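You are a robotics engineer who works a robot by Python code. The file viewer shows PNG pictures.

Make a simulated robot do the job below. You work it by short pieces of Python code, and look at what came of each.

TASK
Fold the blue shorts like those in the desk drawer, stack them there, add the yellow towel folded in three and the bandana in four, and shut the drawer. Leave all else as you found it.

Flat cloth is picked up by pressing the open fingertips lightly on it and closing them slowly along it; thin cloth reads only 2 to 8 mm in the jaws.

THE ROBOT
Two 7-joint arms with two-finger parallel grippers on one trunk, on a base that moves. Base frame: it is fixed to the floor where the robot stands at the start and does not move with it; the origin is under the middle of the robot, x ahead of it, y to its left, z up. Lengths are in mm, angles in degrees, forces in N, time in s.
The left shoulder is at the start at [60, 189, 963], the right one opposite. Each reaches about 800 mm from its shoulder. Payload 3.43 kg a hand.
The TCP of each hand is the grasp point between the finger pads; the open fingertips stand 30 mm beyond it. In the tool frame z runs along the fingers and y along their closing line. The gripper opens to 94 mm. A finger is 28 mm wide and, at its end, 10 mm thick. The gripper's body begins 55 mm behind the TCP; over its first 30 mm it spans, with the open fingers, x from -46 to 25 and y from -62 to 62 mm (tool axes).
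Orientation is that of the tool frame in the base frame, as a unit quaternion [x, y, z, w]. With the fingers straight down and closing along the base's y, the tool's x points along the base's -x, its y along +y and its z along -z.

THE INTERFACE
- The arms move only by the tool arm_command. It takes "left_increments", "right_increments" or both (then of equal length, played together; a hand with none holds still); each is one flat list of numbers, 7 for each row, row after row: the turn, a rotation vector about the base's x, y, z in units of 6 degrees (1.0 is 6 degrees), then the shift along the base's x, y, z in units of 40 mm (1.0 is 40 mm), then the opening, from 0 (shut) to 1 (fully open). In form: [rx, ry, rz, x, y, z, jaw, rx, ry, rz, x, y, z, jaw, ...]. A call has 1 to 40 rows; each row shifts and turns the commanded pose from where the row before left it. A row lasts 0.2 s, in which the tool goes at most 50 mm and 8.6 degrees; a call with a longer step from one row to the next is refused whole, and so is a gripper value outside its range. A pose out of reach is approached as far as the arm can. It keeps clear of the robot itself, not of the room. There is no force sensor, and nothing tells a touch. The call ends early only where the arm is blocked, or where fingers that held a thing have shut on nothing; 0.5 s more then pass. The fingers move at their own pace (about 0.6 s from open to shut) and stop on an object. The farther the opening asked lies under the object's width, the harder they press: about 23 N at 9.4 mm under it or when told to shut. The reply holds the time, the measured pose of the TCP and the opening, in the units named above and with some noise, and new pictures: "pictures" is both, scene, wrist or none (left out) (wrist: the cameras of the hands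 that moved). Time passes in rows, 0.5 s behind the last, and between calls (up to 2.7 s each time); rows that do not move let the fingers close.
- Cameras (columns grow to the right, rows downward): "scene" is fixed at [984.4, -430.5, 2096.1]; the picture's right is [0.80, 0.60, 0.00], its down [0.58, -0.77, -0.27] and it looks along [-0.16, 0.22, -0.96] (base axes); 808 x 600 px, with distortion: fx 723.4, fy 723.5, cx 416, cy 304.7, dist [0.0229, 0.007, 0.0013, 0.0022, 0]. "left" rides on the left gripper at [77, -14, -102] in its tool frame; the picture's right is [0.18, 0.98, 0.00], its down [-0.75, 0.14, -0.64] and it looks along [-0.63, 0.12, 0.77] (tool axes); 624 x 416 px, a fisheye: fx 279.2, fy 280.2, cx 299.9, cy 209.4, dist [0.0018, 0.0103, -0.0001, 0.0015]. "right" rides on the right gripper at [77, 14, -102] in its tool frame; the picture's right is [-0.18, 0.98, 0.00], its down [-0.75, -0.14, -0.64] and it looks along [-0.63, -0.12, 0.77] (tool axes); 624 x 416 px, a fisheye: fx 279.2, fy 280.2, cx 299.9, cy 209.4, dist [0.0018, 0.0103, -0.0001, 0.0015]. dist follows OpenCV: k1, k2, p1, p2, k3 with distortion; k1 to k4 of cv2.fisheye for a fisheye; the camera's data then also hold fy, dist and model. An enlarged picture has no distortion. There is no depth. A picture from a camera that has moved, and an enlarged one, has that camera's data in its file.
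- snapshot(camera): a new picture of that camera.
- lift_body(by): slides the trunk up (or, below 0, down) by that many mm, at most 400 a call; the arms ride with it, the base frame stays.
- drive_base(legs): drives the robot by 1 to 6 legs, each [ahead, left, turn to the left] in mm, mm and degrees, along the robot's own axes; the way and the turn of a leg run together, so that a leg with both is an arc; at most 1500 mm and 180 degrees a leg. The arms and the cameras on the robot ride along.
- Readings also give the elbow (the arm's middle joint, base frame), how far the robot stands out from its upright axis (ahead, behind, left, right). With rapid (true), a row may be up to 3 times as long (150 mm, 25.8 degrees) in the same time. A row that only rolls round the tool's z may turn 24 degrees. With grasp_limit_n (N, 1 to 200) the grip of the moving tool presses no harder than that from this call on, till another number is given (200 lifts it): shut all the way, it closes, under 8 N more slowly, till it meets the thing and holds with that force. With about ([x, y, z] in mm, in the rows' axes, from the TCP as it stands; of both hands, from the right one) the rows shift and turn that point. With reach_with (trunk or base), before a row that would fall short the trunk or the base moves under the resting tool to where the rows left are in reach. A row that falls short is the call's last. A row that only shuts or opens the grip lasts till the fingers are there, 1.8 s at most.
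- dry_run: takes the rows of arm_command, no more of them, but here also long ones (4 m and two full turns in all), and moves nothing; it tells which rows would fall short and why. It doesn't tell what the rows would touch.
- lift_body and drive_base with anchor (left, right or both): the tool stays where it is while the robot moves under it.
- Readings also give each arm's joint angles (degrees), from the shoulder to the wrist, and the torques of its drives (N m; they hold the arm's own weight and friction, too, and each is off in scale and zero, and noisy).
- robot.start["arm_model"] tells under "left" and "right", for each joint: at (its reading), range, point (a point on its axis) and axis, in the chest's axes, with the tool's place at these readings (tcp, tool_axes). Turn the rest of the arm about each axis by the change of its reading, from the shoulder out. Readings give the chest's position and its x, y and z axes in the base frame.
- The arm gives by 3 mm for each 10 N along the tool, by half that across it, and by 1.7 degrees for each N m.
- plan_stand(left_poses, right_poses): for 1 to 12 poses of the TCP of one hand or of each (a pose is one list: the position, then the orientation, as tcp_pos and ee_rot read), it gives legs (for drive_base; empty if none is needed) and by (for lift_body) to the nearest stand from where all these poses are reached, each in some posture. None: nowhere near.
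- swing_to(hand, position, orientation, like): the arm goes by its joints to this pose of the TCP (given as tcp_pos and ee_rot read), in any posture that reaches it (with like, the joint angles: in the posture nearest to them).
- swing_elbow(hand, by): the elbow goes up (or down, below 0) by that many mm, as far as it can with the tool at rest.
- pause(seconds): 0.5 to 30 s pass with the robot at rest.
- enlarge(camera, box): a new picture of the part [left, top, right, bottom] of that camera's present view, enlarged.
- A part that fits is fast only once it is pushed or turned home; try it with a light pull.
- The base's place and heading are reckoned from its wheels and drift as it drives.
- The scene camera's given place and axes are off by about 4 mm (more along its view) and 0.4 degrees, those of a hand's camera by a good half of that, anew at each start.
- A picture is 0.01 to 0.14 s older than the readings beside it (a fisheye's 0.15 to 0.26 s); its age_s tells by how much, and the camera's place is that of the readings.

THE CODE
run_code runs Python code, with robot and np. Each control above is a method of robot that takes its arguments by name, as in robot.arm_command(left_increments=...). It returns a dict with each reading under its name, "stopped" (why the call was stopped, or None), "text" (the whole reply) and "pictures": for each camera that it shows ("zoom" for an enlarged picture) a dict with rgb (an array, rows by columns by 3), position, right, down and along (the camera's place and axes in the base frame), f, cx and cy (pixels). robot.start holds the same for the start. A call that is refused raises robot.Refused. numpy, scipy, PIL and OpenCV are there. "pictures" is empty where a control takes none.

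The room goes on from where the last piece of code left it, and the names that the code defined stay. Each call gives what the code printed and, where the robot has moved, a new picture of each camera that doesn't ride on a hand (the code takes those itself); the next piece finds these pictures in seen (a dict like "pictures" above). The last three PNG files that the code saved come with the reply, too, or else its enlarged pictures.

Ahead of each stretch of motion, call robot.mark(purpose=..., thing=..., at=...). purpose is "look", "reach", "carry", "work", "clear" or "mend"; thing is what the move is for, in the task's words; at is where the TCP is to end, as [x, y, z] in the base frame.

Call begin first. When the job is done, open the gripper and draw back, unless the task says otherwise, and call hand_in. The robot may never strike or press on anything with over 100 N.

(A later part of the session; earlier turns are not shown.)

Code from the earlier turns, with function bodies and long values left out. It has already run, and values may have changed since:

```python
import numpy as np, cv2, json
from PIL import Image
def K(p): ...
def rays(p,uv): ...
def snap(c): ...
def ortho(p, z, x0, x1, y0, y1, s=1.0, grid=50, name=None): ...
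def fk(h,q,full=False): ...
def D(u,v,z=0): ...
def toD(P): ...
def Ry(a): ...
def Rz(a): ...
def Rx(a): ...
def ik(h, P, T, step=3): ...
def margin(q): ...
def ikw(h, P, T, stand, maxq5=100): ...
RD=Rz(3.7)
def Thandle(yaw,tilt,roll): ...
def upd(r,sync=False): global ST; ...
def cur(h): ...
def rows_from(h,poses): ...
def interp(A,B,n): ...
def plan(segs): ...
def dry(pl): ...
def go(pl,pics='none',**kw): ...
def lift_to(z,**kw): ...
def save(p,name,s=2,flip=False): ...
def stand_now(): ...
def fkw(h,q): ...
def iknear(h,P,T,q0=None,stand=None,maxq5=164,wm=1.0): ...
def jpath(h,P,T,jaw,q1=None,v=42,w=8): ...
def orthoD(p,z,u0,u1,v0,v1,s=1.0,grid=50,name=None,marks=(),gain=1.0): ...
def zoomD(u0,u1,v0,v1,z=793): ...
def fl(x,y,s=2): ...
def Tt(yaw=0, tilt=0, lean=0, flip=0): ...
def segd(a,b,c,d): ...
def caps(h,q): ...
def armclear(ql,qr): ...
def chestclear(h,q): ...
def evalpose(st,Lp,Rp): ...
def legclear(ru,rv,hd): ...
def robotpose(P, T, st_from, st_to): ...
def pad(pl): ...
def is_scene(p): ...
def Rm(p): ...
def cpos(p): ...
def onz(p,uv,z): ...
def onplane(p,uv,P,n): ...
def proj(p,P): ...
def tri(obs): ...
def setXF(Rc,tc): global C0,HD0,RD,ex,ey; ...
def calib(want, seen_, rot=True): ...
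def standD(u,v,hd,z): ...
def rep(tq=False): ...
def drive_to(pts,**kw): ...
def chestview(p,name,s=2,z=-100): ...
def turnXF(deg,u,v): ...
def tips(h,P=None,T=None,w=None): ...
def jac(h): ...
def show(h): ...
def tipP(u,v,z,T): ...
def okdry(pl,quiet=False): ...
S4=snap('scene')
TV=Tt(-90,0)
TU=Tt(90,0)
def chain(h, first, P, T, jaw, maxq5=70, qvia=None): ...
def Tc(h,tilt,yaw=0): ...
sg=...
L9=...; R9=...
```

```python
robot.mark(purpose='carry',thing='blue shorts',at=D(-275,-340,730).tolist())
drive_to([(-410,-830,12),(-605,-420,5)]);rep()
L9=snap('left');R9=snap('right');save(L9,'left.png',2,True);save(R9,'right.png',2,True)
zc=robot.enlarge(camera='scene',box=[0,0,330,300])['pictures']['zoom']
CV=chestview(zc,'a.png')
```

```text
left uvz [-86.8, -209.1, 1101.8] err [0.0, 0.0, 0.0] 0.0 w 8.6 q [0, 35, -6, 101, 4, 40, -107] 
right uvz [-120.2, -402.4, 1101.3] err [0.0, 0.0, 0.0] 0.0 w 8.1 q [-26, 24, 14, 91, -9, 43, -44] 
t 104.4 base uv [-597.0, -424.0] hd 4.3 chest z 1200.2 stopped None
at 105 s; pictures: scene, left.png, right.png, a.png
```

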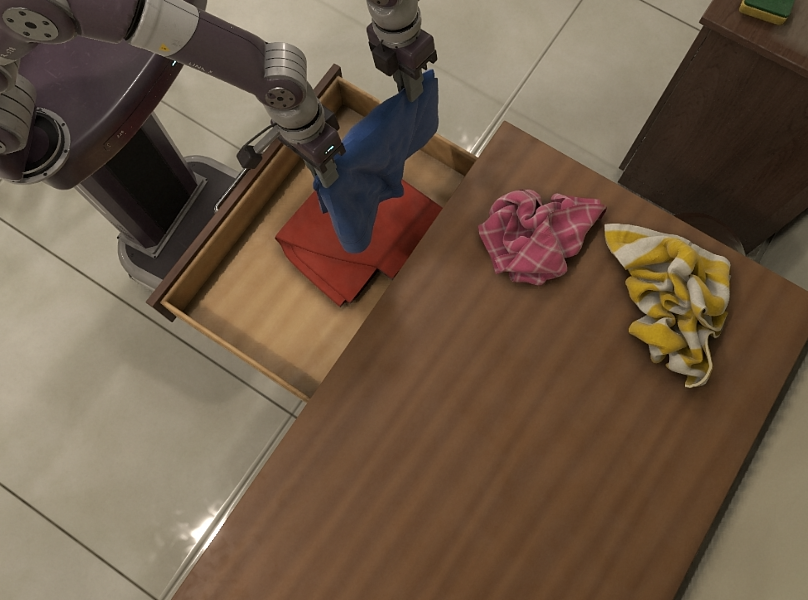

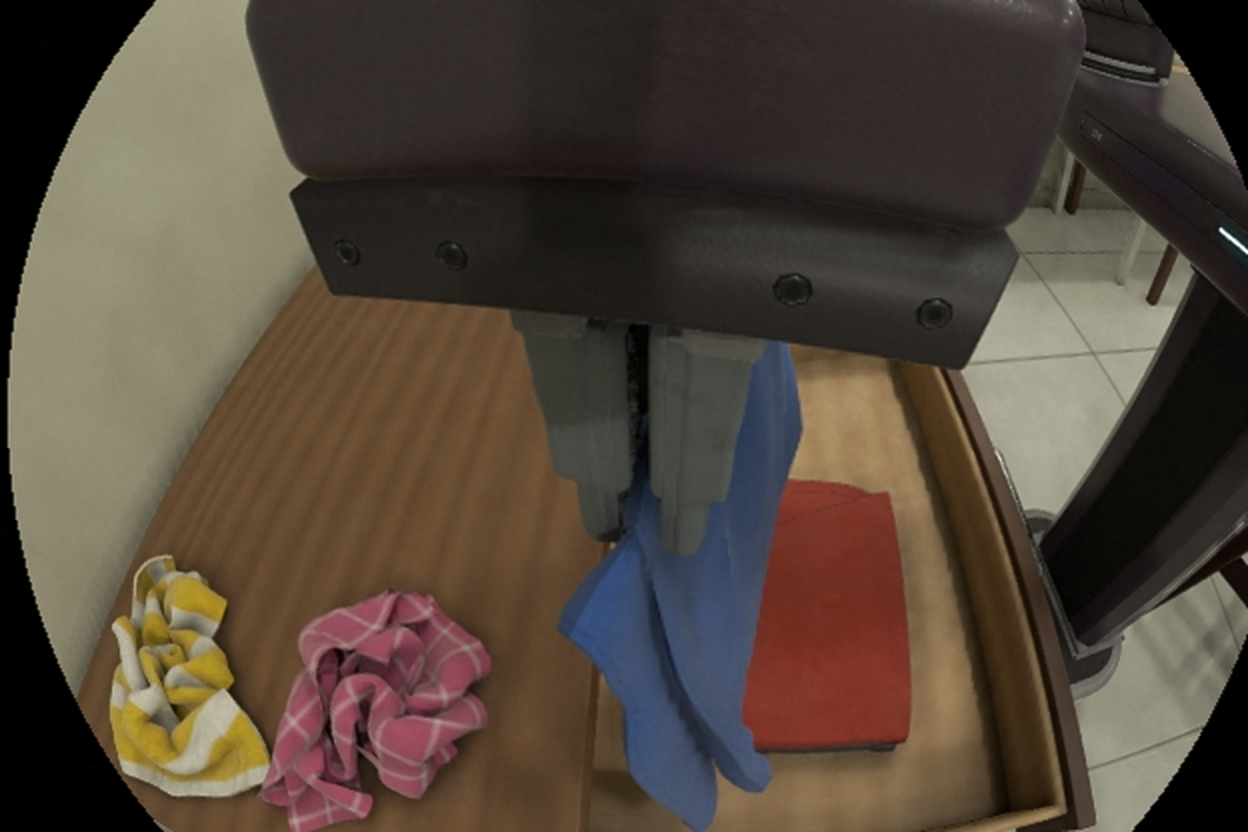

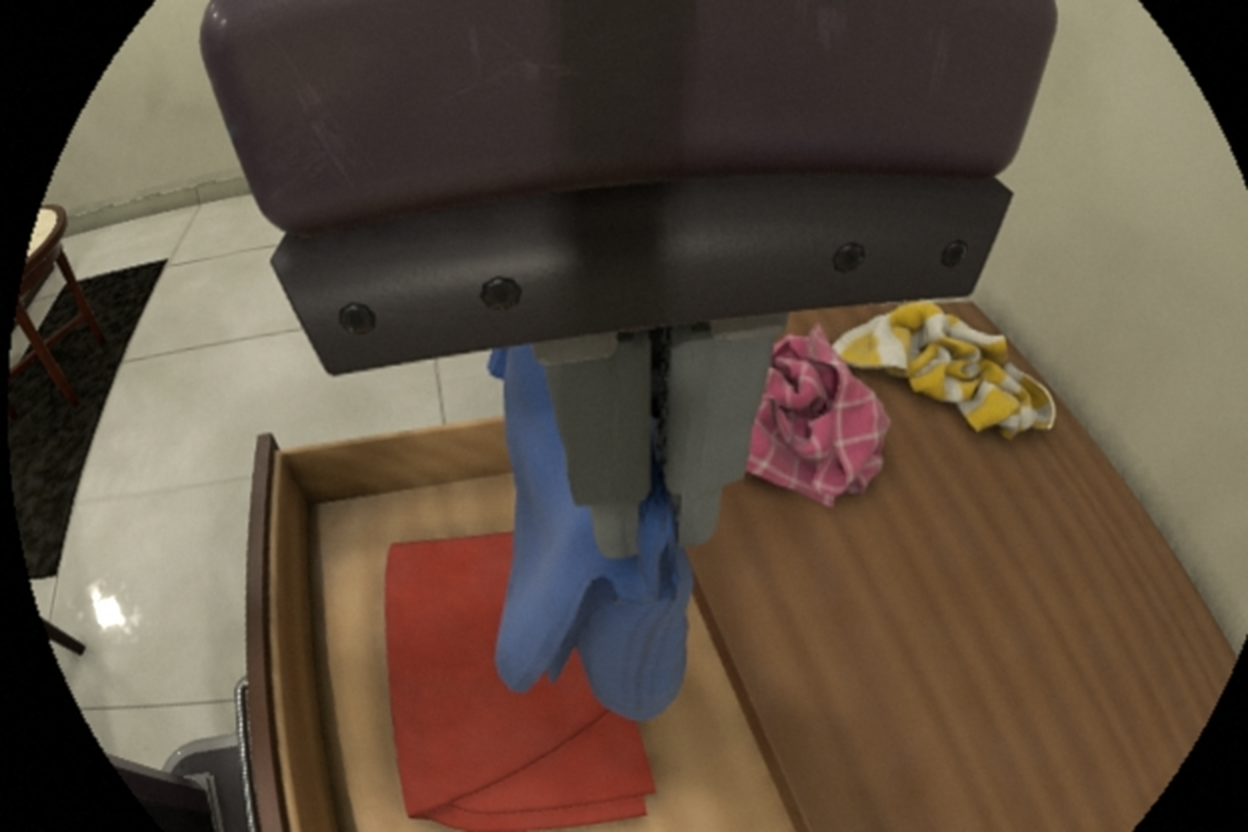

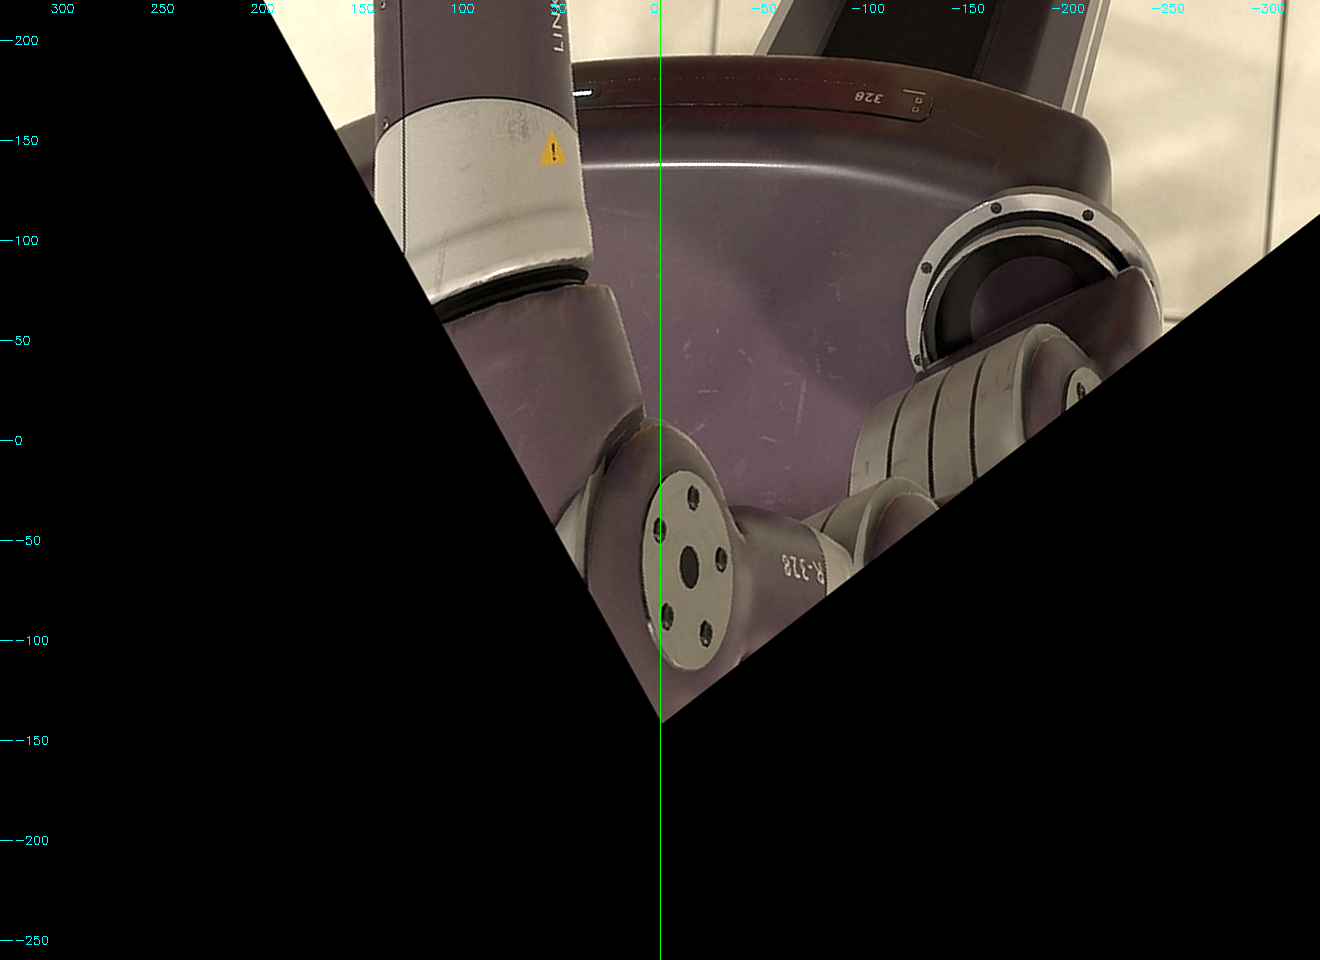

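```python
for nm,a_,b_ in [('red near left',(906,741),(391,545)),('red near right',(888,492),(408,816)),('box corner',(1064,808),(280,452)),('floor corner',(1008,808),(315,503))]:
    X,e=tri([(L9,fl(*a_)),(R9,fl(*b_))]);print(nm,toD(X).round(1),e)
S5=snap('scene')
print('scene red',toD(onz(S4,[(358,149),(276,238)],690)).round().tolist())
X,e=tri([(S5,(354,252)),(R9,fl(643,719))]);print('waist bottom right',toD(X).round(1),e)
print('R rays',[toD(onz(R9,fl(*p),z)).round().tolist() for p,z in [((520,692),850),((555,680),850),((643,719),830)]])
print('L rays',[toD(onz(L9,fl(*p),z)).round().tolist() for p,z in [((760,790),860),((700,830),850)]])
z1=robot.enlarge(camera='scene',box=[270,30,480,280])['pictures']['zoom'];Image.fromarray(np.clip(z1['rgb']*1.5,0,255).astype(np.uint8)).save('a.png')
```

```text
red near left [-243.5 -180.2  684.9] [0.0, 0.0]
red near right [-278.4 -444.4  680.3] [0.6, 0.6]
box corner [-345.4  -89.2  752.3] [1.1, 1.1]
floor corner [-333.8  -98.   666. ] [2.5, 2.5]
scene red [[-249.0, -173.0, 690.0], [-276.0, -434.0, 690.0]]
waist bottom right [ -83.4 -420.4  841.1] [10.9, 10.9]
R rays [[-155.0, -394.0, 850.0], [-132.0, -392.0, 850.0], [-84.0, -430.0, 830.0]]
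L rays [[-110.0, -145.0, 860.0], [-75.0, -123.0, 850.0]]
at 108 s; pictures: a.png
```

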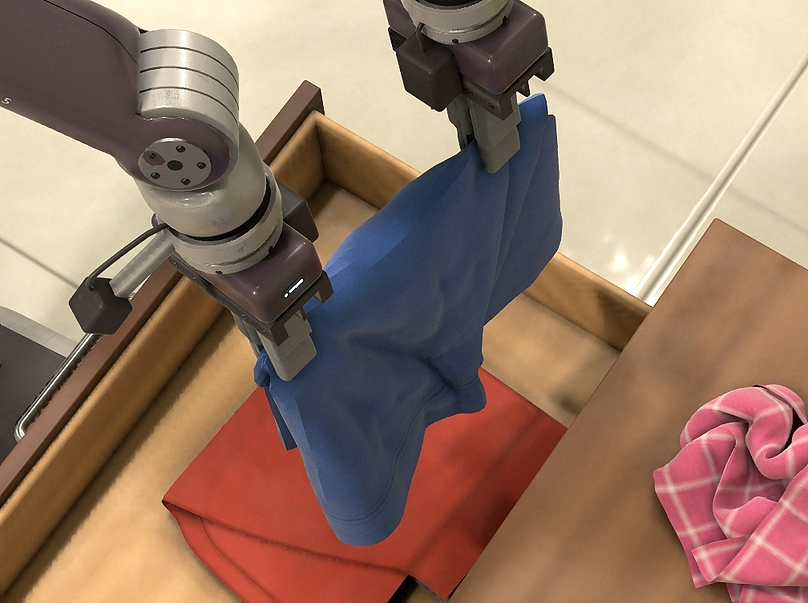

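```python
def shoulder(h):
    st=stand_now(); return np.array([st[0],st[1],st[3]])+Rz(st[2])@np.array([59,189 if h=='left' else -189,0])
def planeT(h,u,v,tilt,T0):
    d=D(u,v)-shoulder(h); az=np.degrees(np.arctan2(d[1],d[0])); return Rz(az)@Ry(-tilt)@Rz(-az)@T0
def ptip(h,u,v,z,tilt,T0,j=0):
    T=planeT(h,u,v,tilt,T0); return (tipP(u,v,z,T),T,j)
YW=-5
TLs=Tt(-90+YW,0);TRs=Tt(90+YW,0)
def both(u,z,tilt,j=0,**k):
    dv=-(u+250)*0.085
    return dict(left=ptip('left',u+9,-240+dv,z,tilt,TLs,j),right=ptip('right',u-9,-436+dv,z,tilt,TRs,j),**k)
sg=[both(-62,1040,8,v=28),both(-45,975,8,v=22),both(-36,922,8,v=16)]
rest=[both(-48,895,8,v=15),both(-110,853,10,v=20),both(-185,785,16,v=20),both(-232,738,21,v=16),both(-246,722,22,v=10)]
print(okdry(sg+rest))
go(sg);rep()
L9=snap('left');R9=snap('right');save(L9,'left.png',2,True);save(R9,'right.png',2,True)
```

```text
True
left uvz [-29.3, -258.0, 947.6] err [1.4, -0.0, -1.1] 0.1 w 8.6 q [-7, 60, -2, 82, 0, 32, -92] 
right uvz [-48.0, -456.9, 948.6] err [0.6, -1.6, -0.1] 0.3 w 8.3 q [-13, 47, 18, 77, 1, 30, -68] 
t 112.0 base uv [-597.0, -424.0] hd 4.3 chest z 1200.5 stopped None
at 112 s; pictures: scene, left.png, right.png
```

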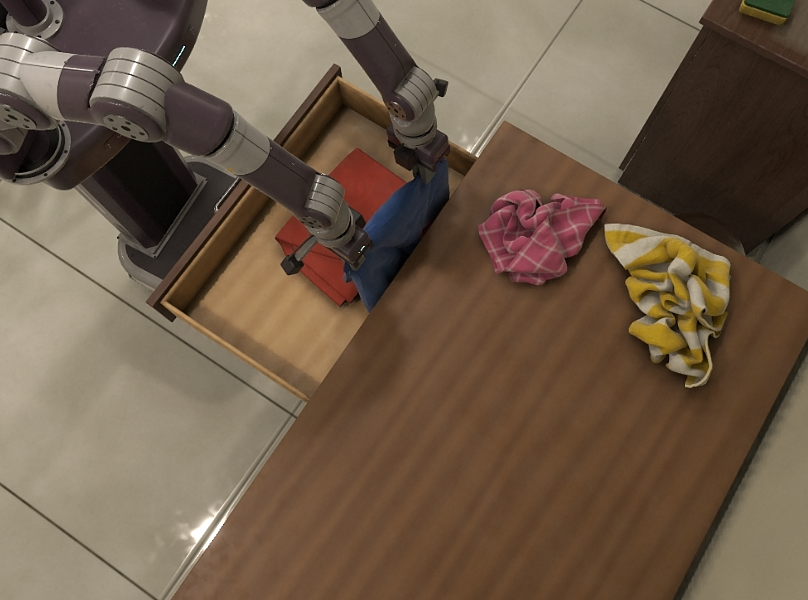

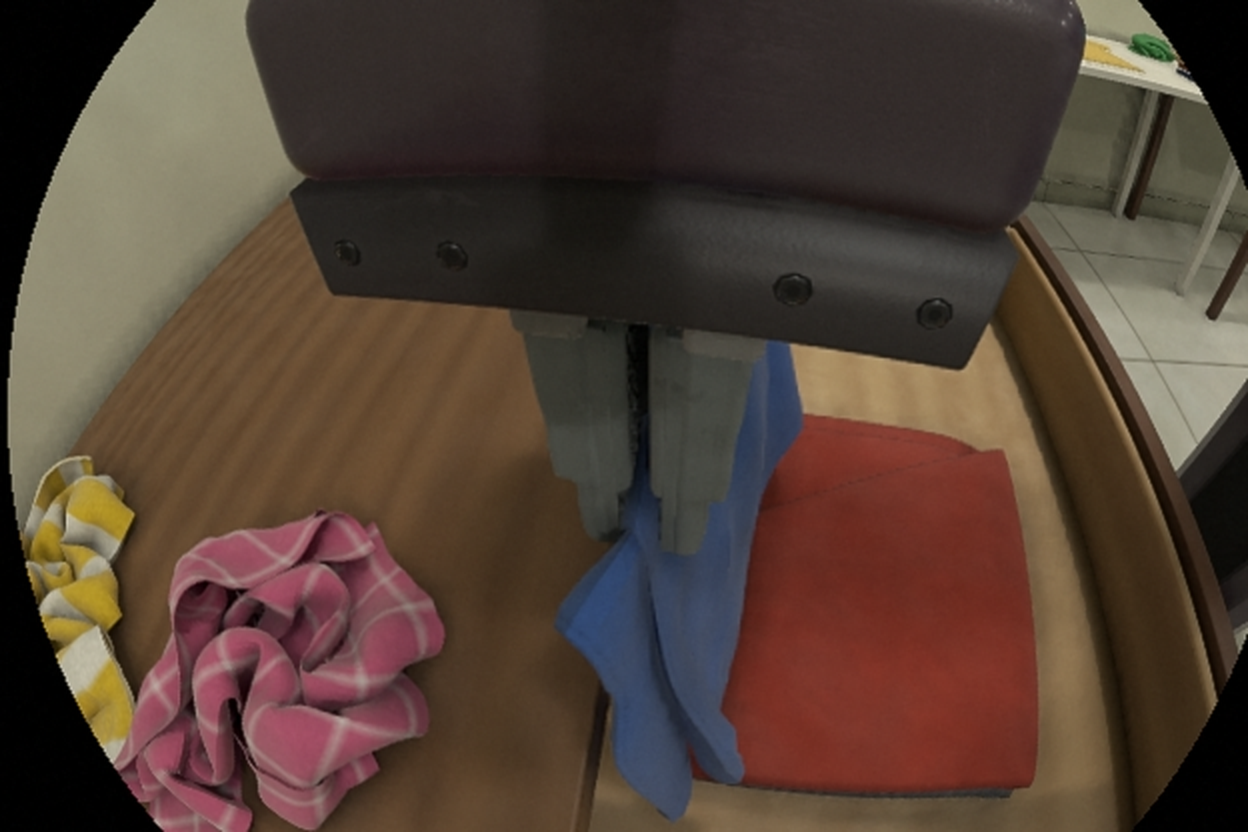

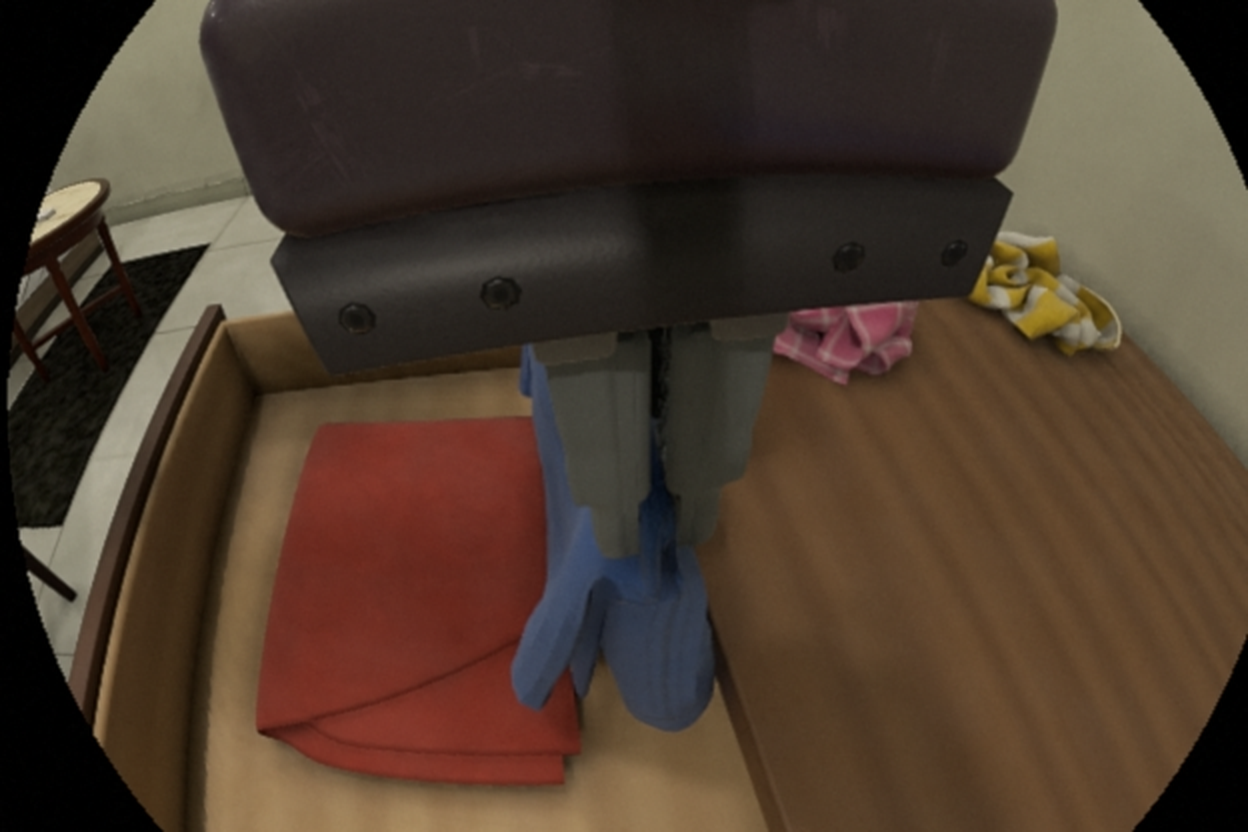

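```python
rest=[both(-42,895,8,v=14),both(-65,880,8,v=14),both(-120,866,9,v=18),both(-170,834,12,v=20),both(-213,782,17,v=20)]
if okdry(rest):
    go(rest);rep()
    L9=snap('left');R9=snap('right');save(L9,'left.png',2,True);save(R9,'right.png',2,True)
```

```text
left uvz [-211.0, -242.4, 807.5] err [0.9, 0.5, -0.3] 0.2 w 8.6 q [-6, 59, 20, 112, 0, -28, -93] 
right uvz [-228.0, -444.1, 808.6] err [0.9, -1.1, 0.8] 0.1 w 8.1 q [-25, 39, 54, 90, 0, -20, -56] 
t 117.0 base uv [-597.0, -424.0] hd 4.3 chest z 1197.4 stopped None
at 117 s; pictures: scene, left.png, right.png
```

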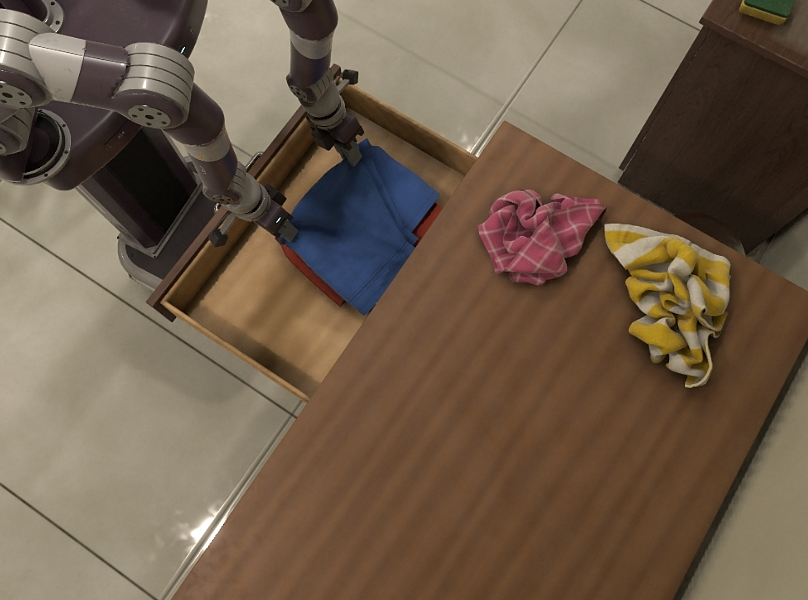

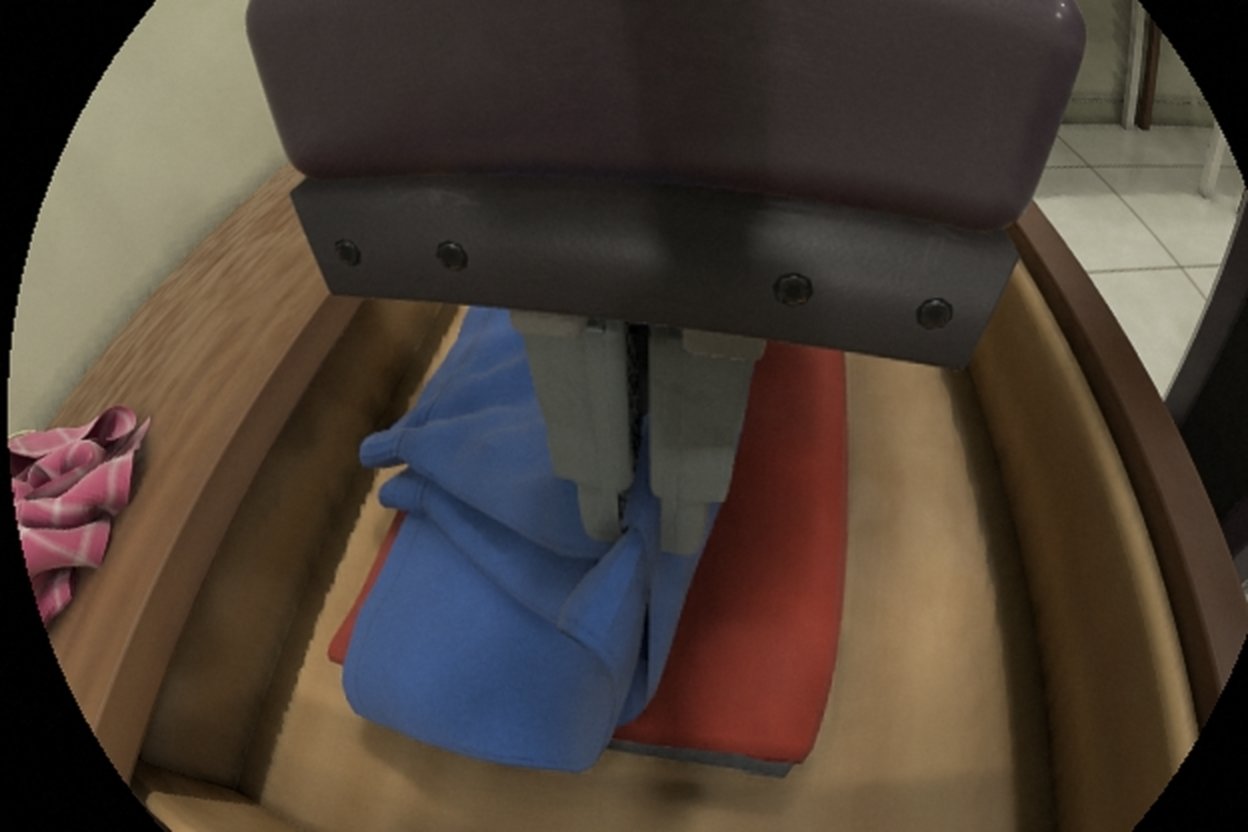

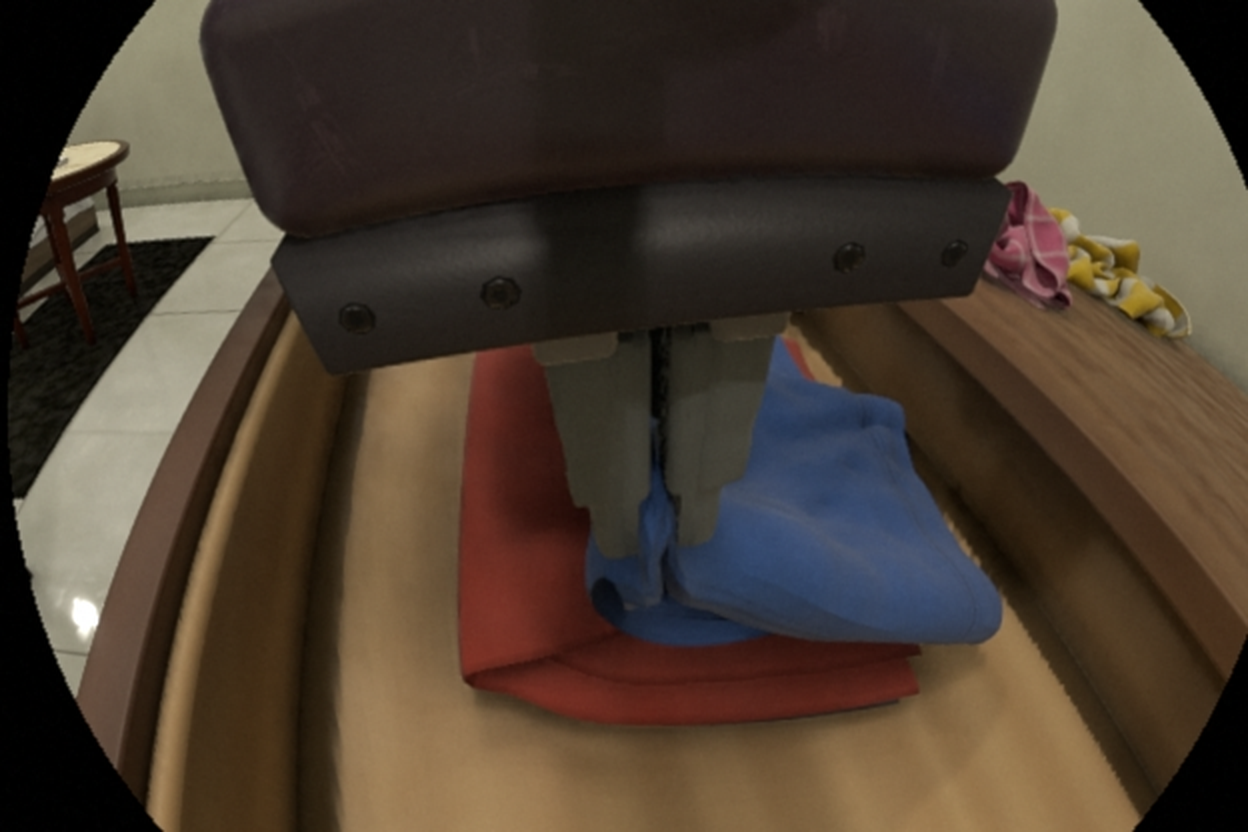

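```python
sg=[both(-240,742,21,v=16),both(-250,722,23,v=10)]
if okdry(sg):
    go(sg);rep()
    L9=snap('left');R9=snap('right');save(L9,'left.png',2,True);save(R9,'right.png',2,True)
```

```text
left uvz [-250.5, -239.7, 746.3] err [1.0, -0.1, -0.6] 0.2 w 8.6 q [-6, 70, 27, 107, 0, -48, -93] 
right uvz [-266.6, -442.9, 748.1] err [1.3, -1.1, 1.2] 0.3 w 8.1 q [-28, 51, 61, 83, 0, -38, -52] 
t 119.1 base uv [-597.0, -424.0] hd 4.3 chest z 1197.4 stopped None
at 119 s; pictures: scene, left.png, right.png
```

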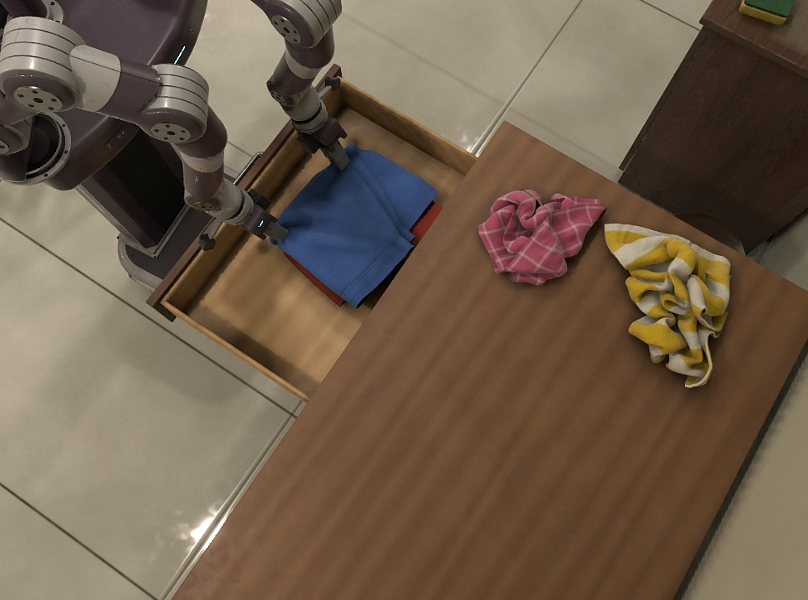

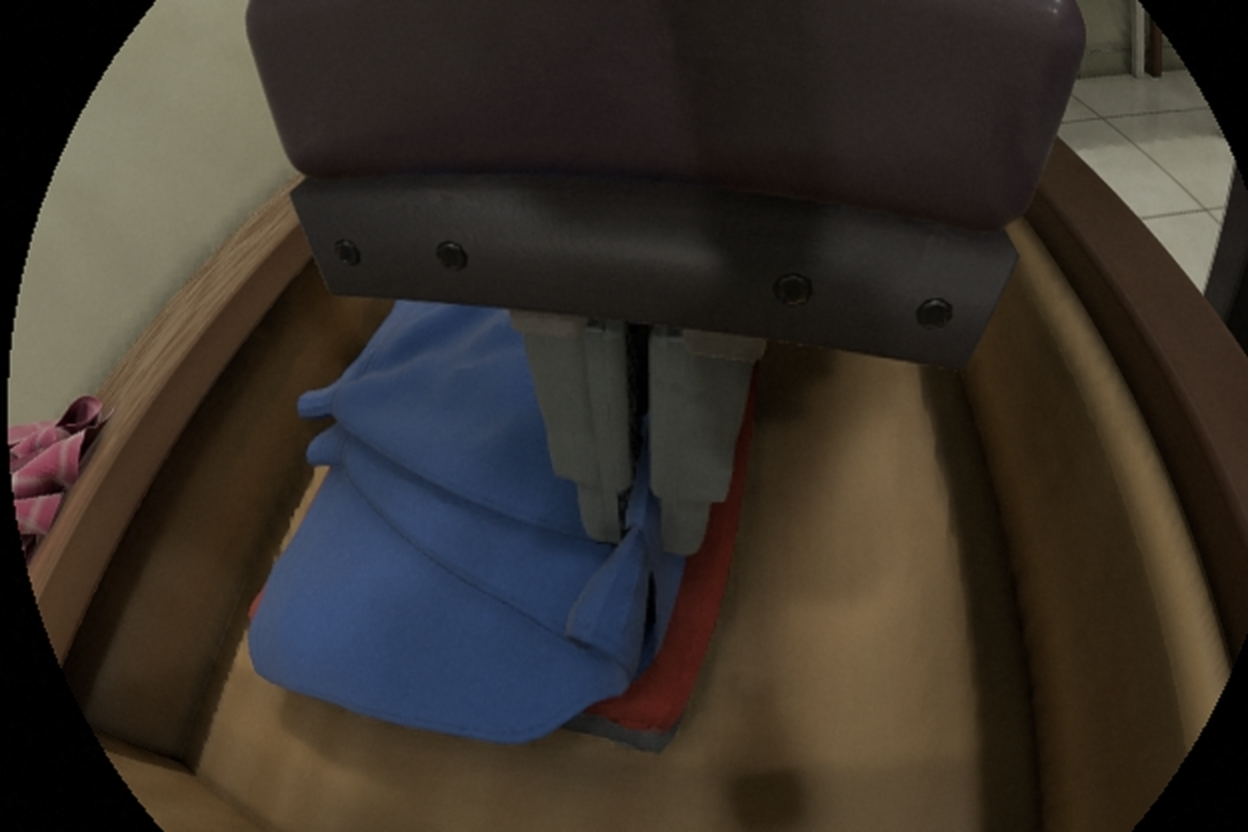

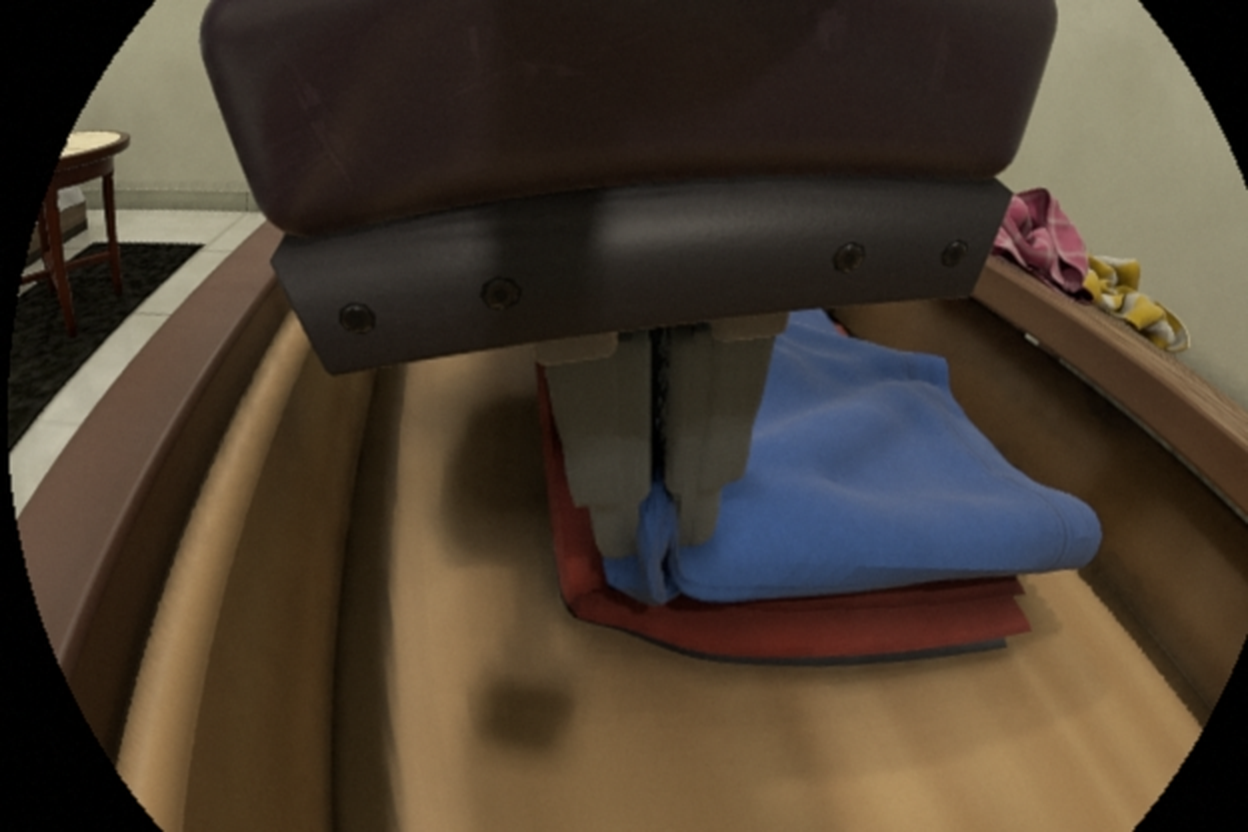

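```python
sg=[both(-258,723,20,0.27,n=2),both(-274,724,12,0.2,v=9),both(-278,760,10,0.3,v=18),both(-235,880,8,0.5,v=36)]
if okdry(sg):
    robot.mark(purpose='clear',thing='blue shorts',at=sg[-1]['left'][0].tolist())
    go(sg);rep()
    L9=snap('left');R9=snap('right');save(L9,'left.png',2,True);save(R9,'right.png',2,True)
    z1=robot.enlarge(camera='scene',box=[230,100,490,350])['pictures']['zoom']
    orthoD(z1,705,-400,20,-600,-60,s=2,name='o.png',gain=1.3);
```

```text
left uvz [-228.9, -240.9, 905.4] err [0.9, 0.2, -1.3] 0.3 w 46.8 q [-6, 41, 16, 123, -1, -8, -92] 
right uvz [-246.3, -440.8, 907.6] err [0.9, -1.6, 0.9] 0.3 w 47.3 q [-27, 26, 40, 107, -7, -2, -48] 
t 122.5 base uv [-597.0, -424.0] hd 4.3 chest z 1200.5 stopped None
at 122 s; pictures: scene, left.png, right.png, o.png
```

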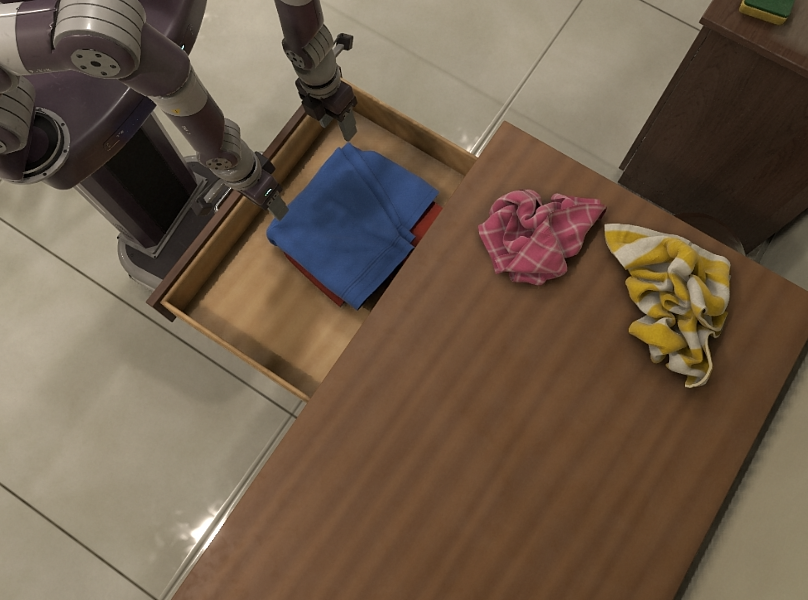

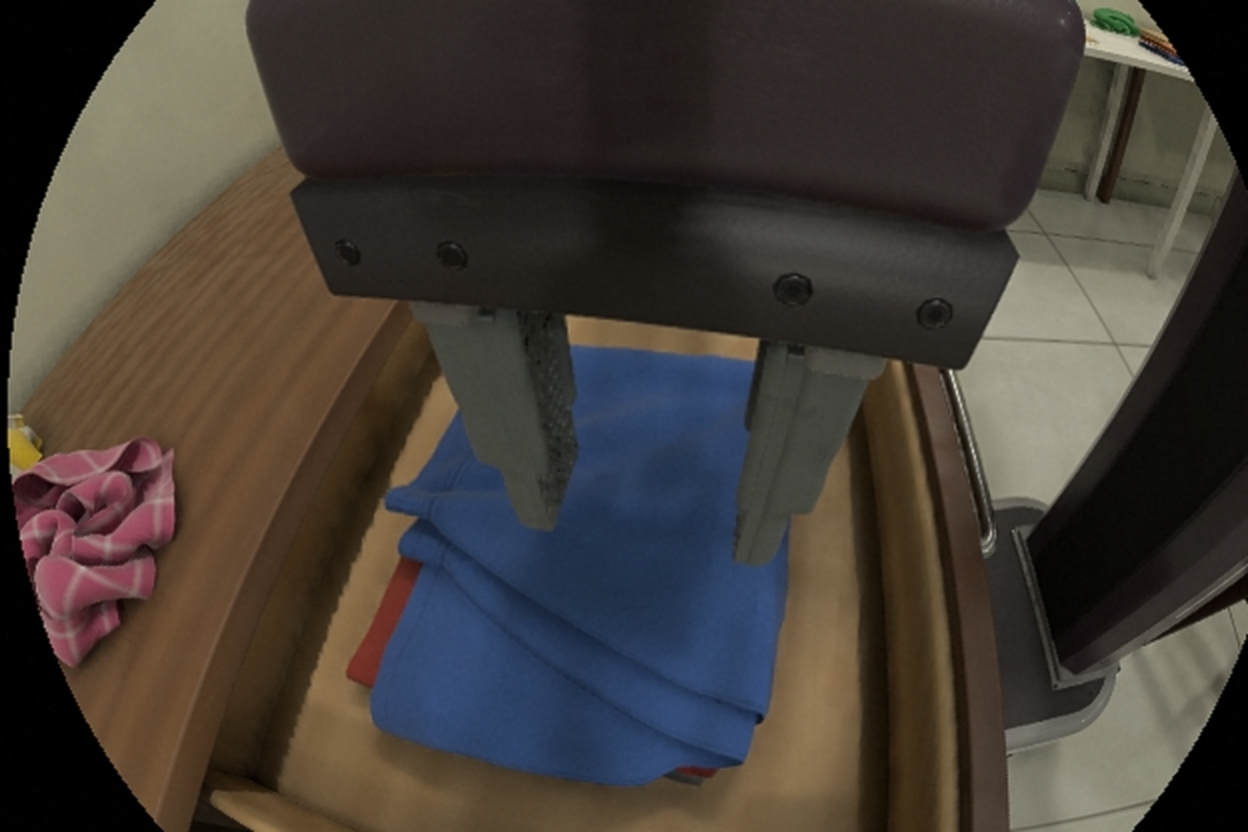

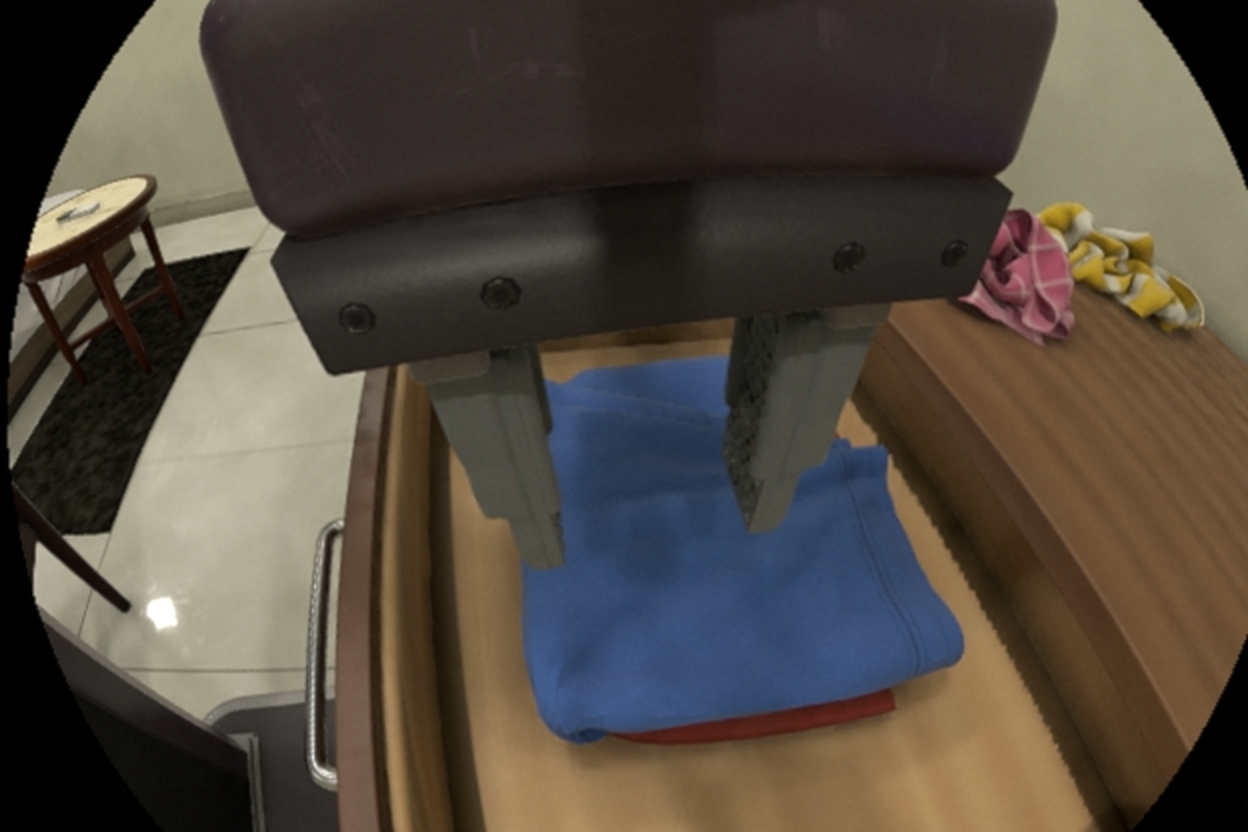

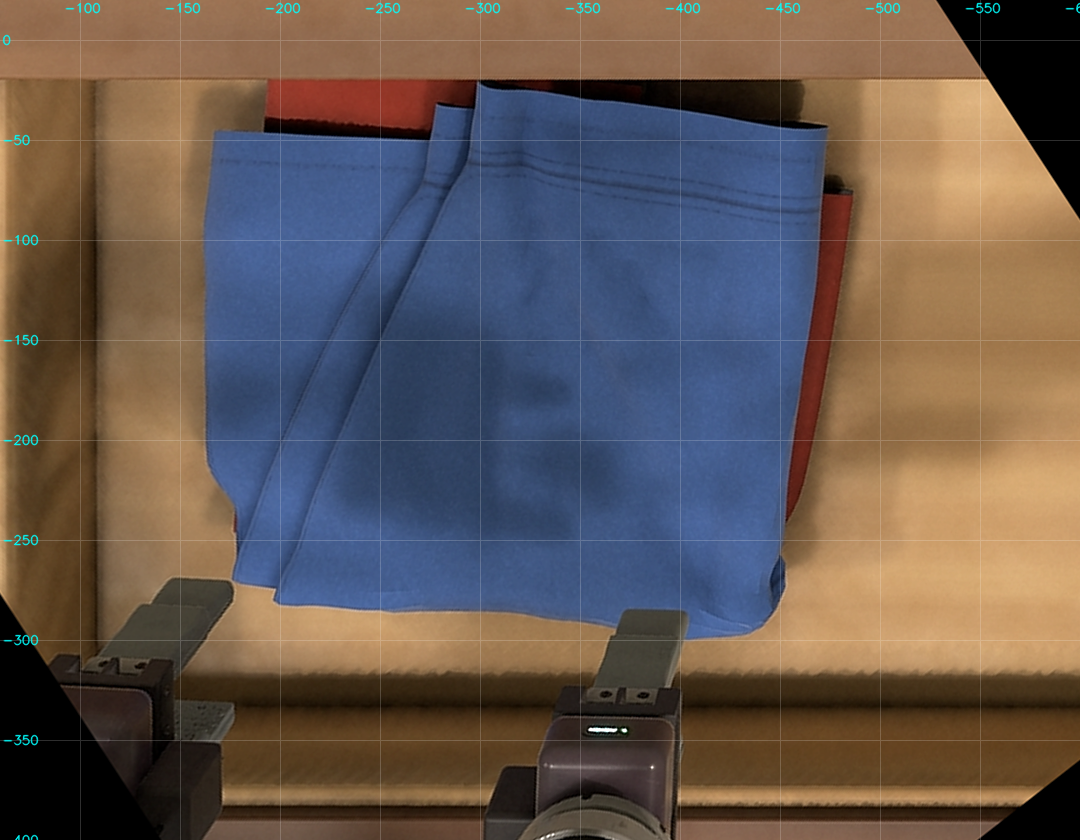

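```python
X,e=tri([(L9,fl(386,497)),(R9,fl(886,447))]);print('waist corner',toD(X).round(1),e)
X,e=tri([(L9,fl(761,718)),(z1,proj(z1,D(-281,-197,705)))]);print('fold corner',toD(X).round(1),e)
X,e=tri([(R9,fl(962,640)),(z1,proj(z1,D(-44,-470,705)))]);print('waist right',toD(X).round(1),e)
def big(box,name,gain=1.35,s=1.5):
    p=robot.enlarge(camera='scene',box=box)['pictures']['zoom']
    im=Image.fromarray(np.clip(p['rgb']*gain,0,255).astype(np.uint8)); im.resize((int(im.width*s),int(im.height*s)),Image.LANCZOS).save(name); return p
TA=big([595,210,745,320],'a.png');TB=big([610,290,750,395],'b.png')
e2=robot.enlarge(camera='scene',box=[570,205,770,405])['pictures']['zoom']
orthoD(e2,815,240,620,-330,20,s=3,name='o.png',gain=1.3);
```

```text
waist corner [ -13.5 -327.   730.5] [0.8, 0.8]
fold corner [-264.4 -209.5  741. ] [2.8, 2.8]
waist right [ -39.6 -475.8  724.2] [2.2, 2.2]
at 122 s; pictures: a.png, b.png, o.png
```

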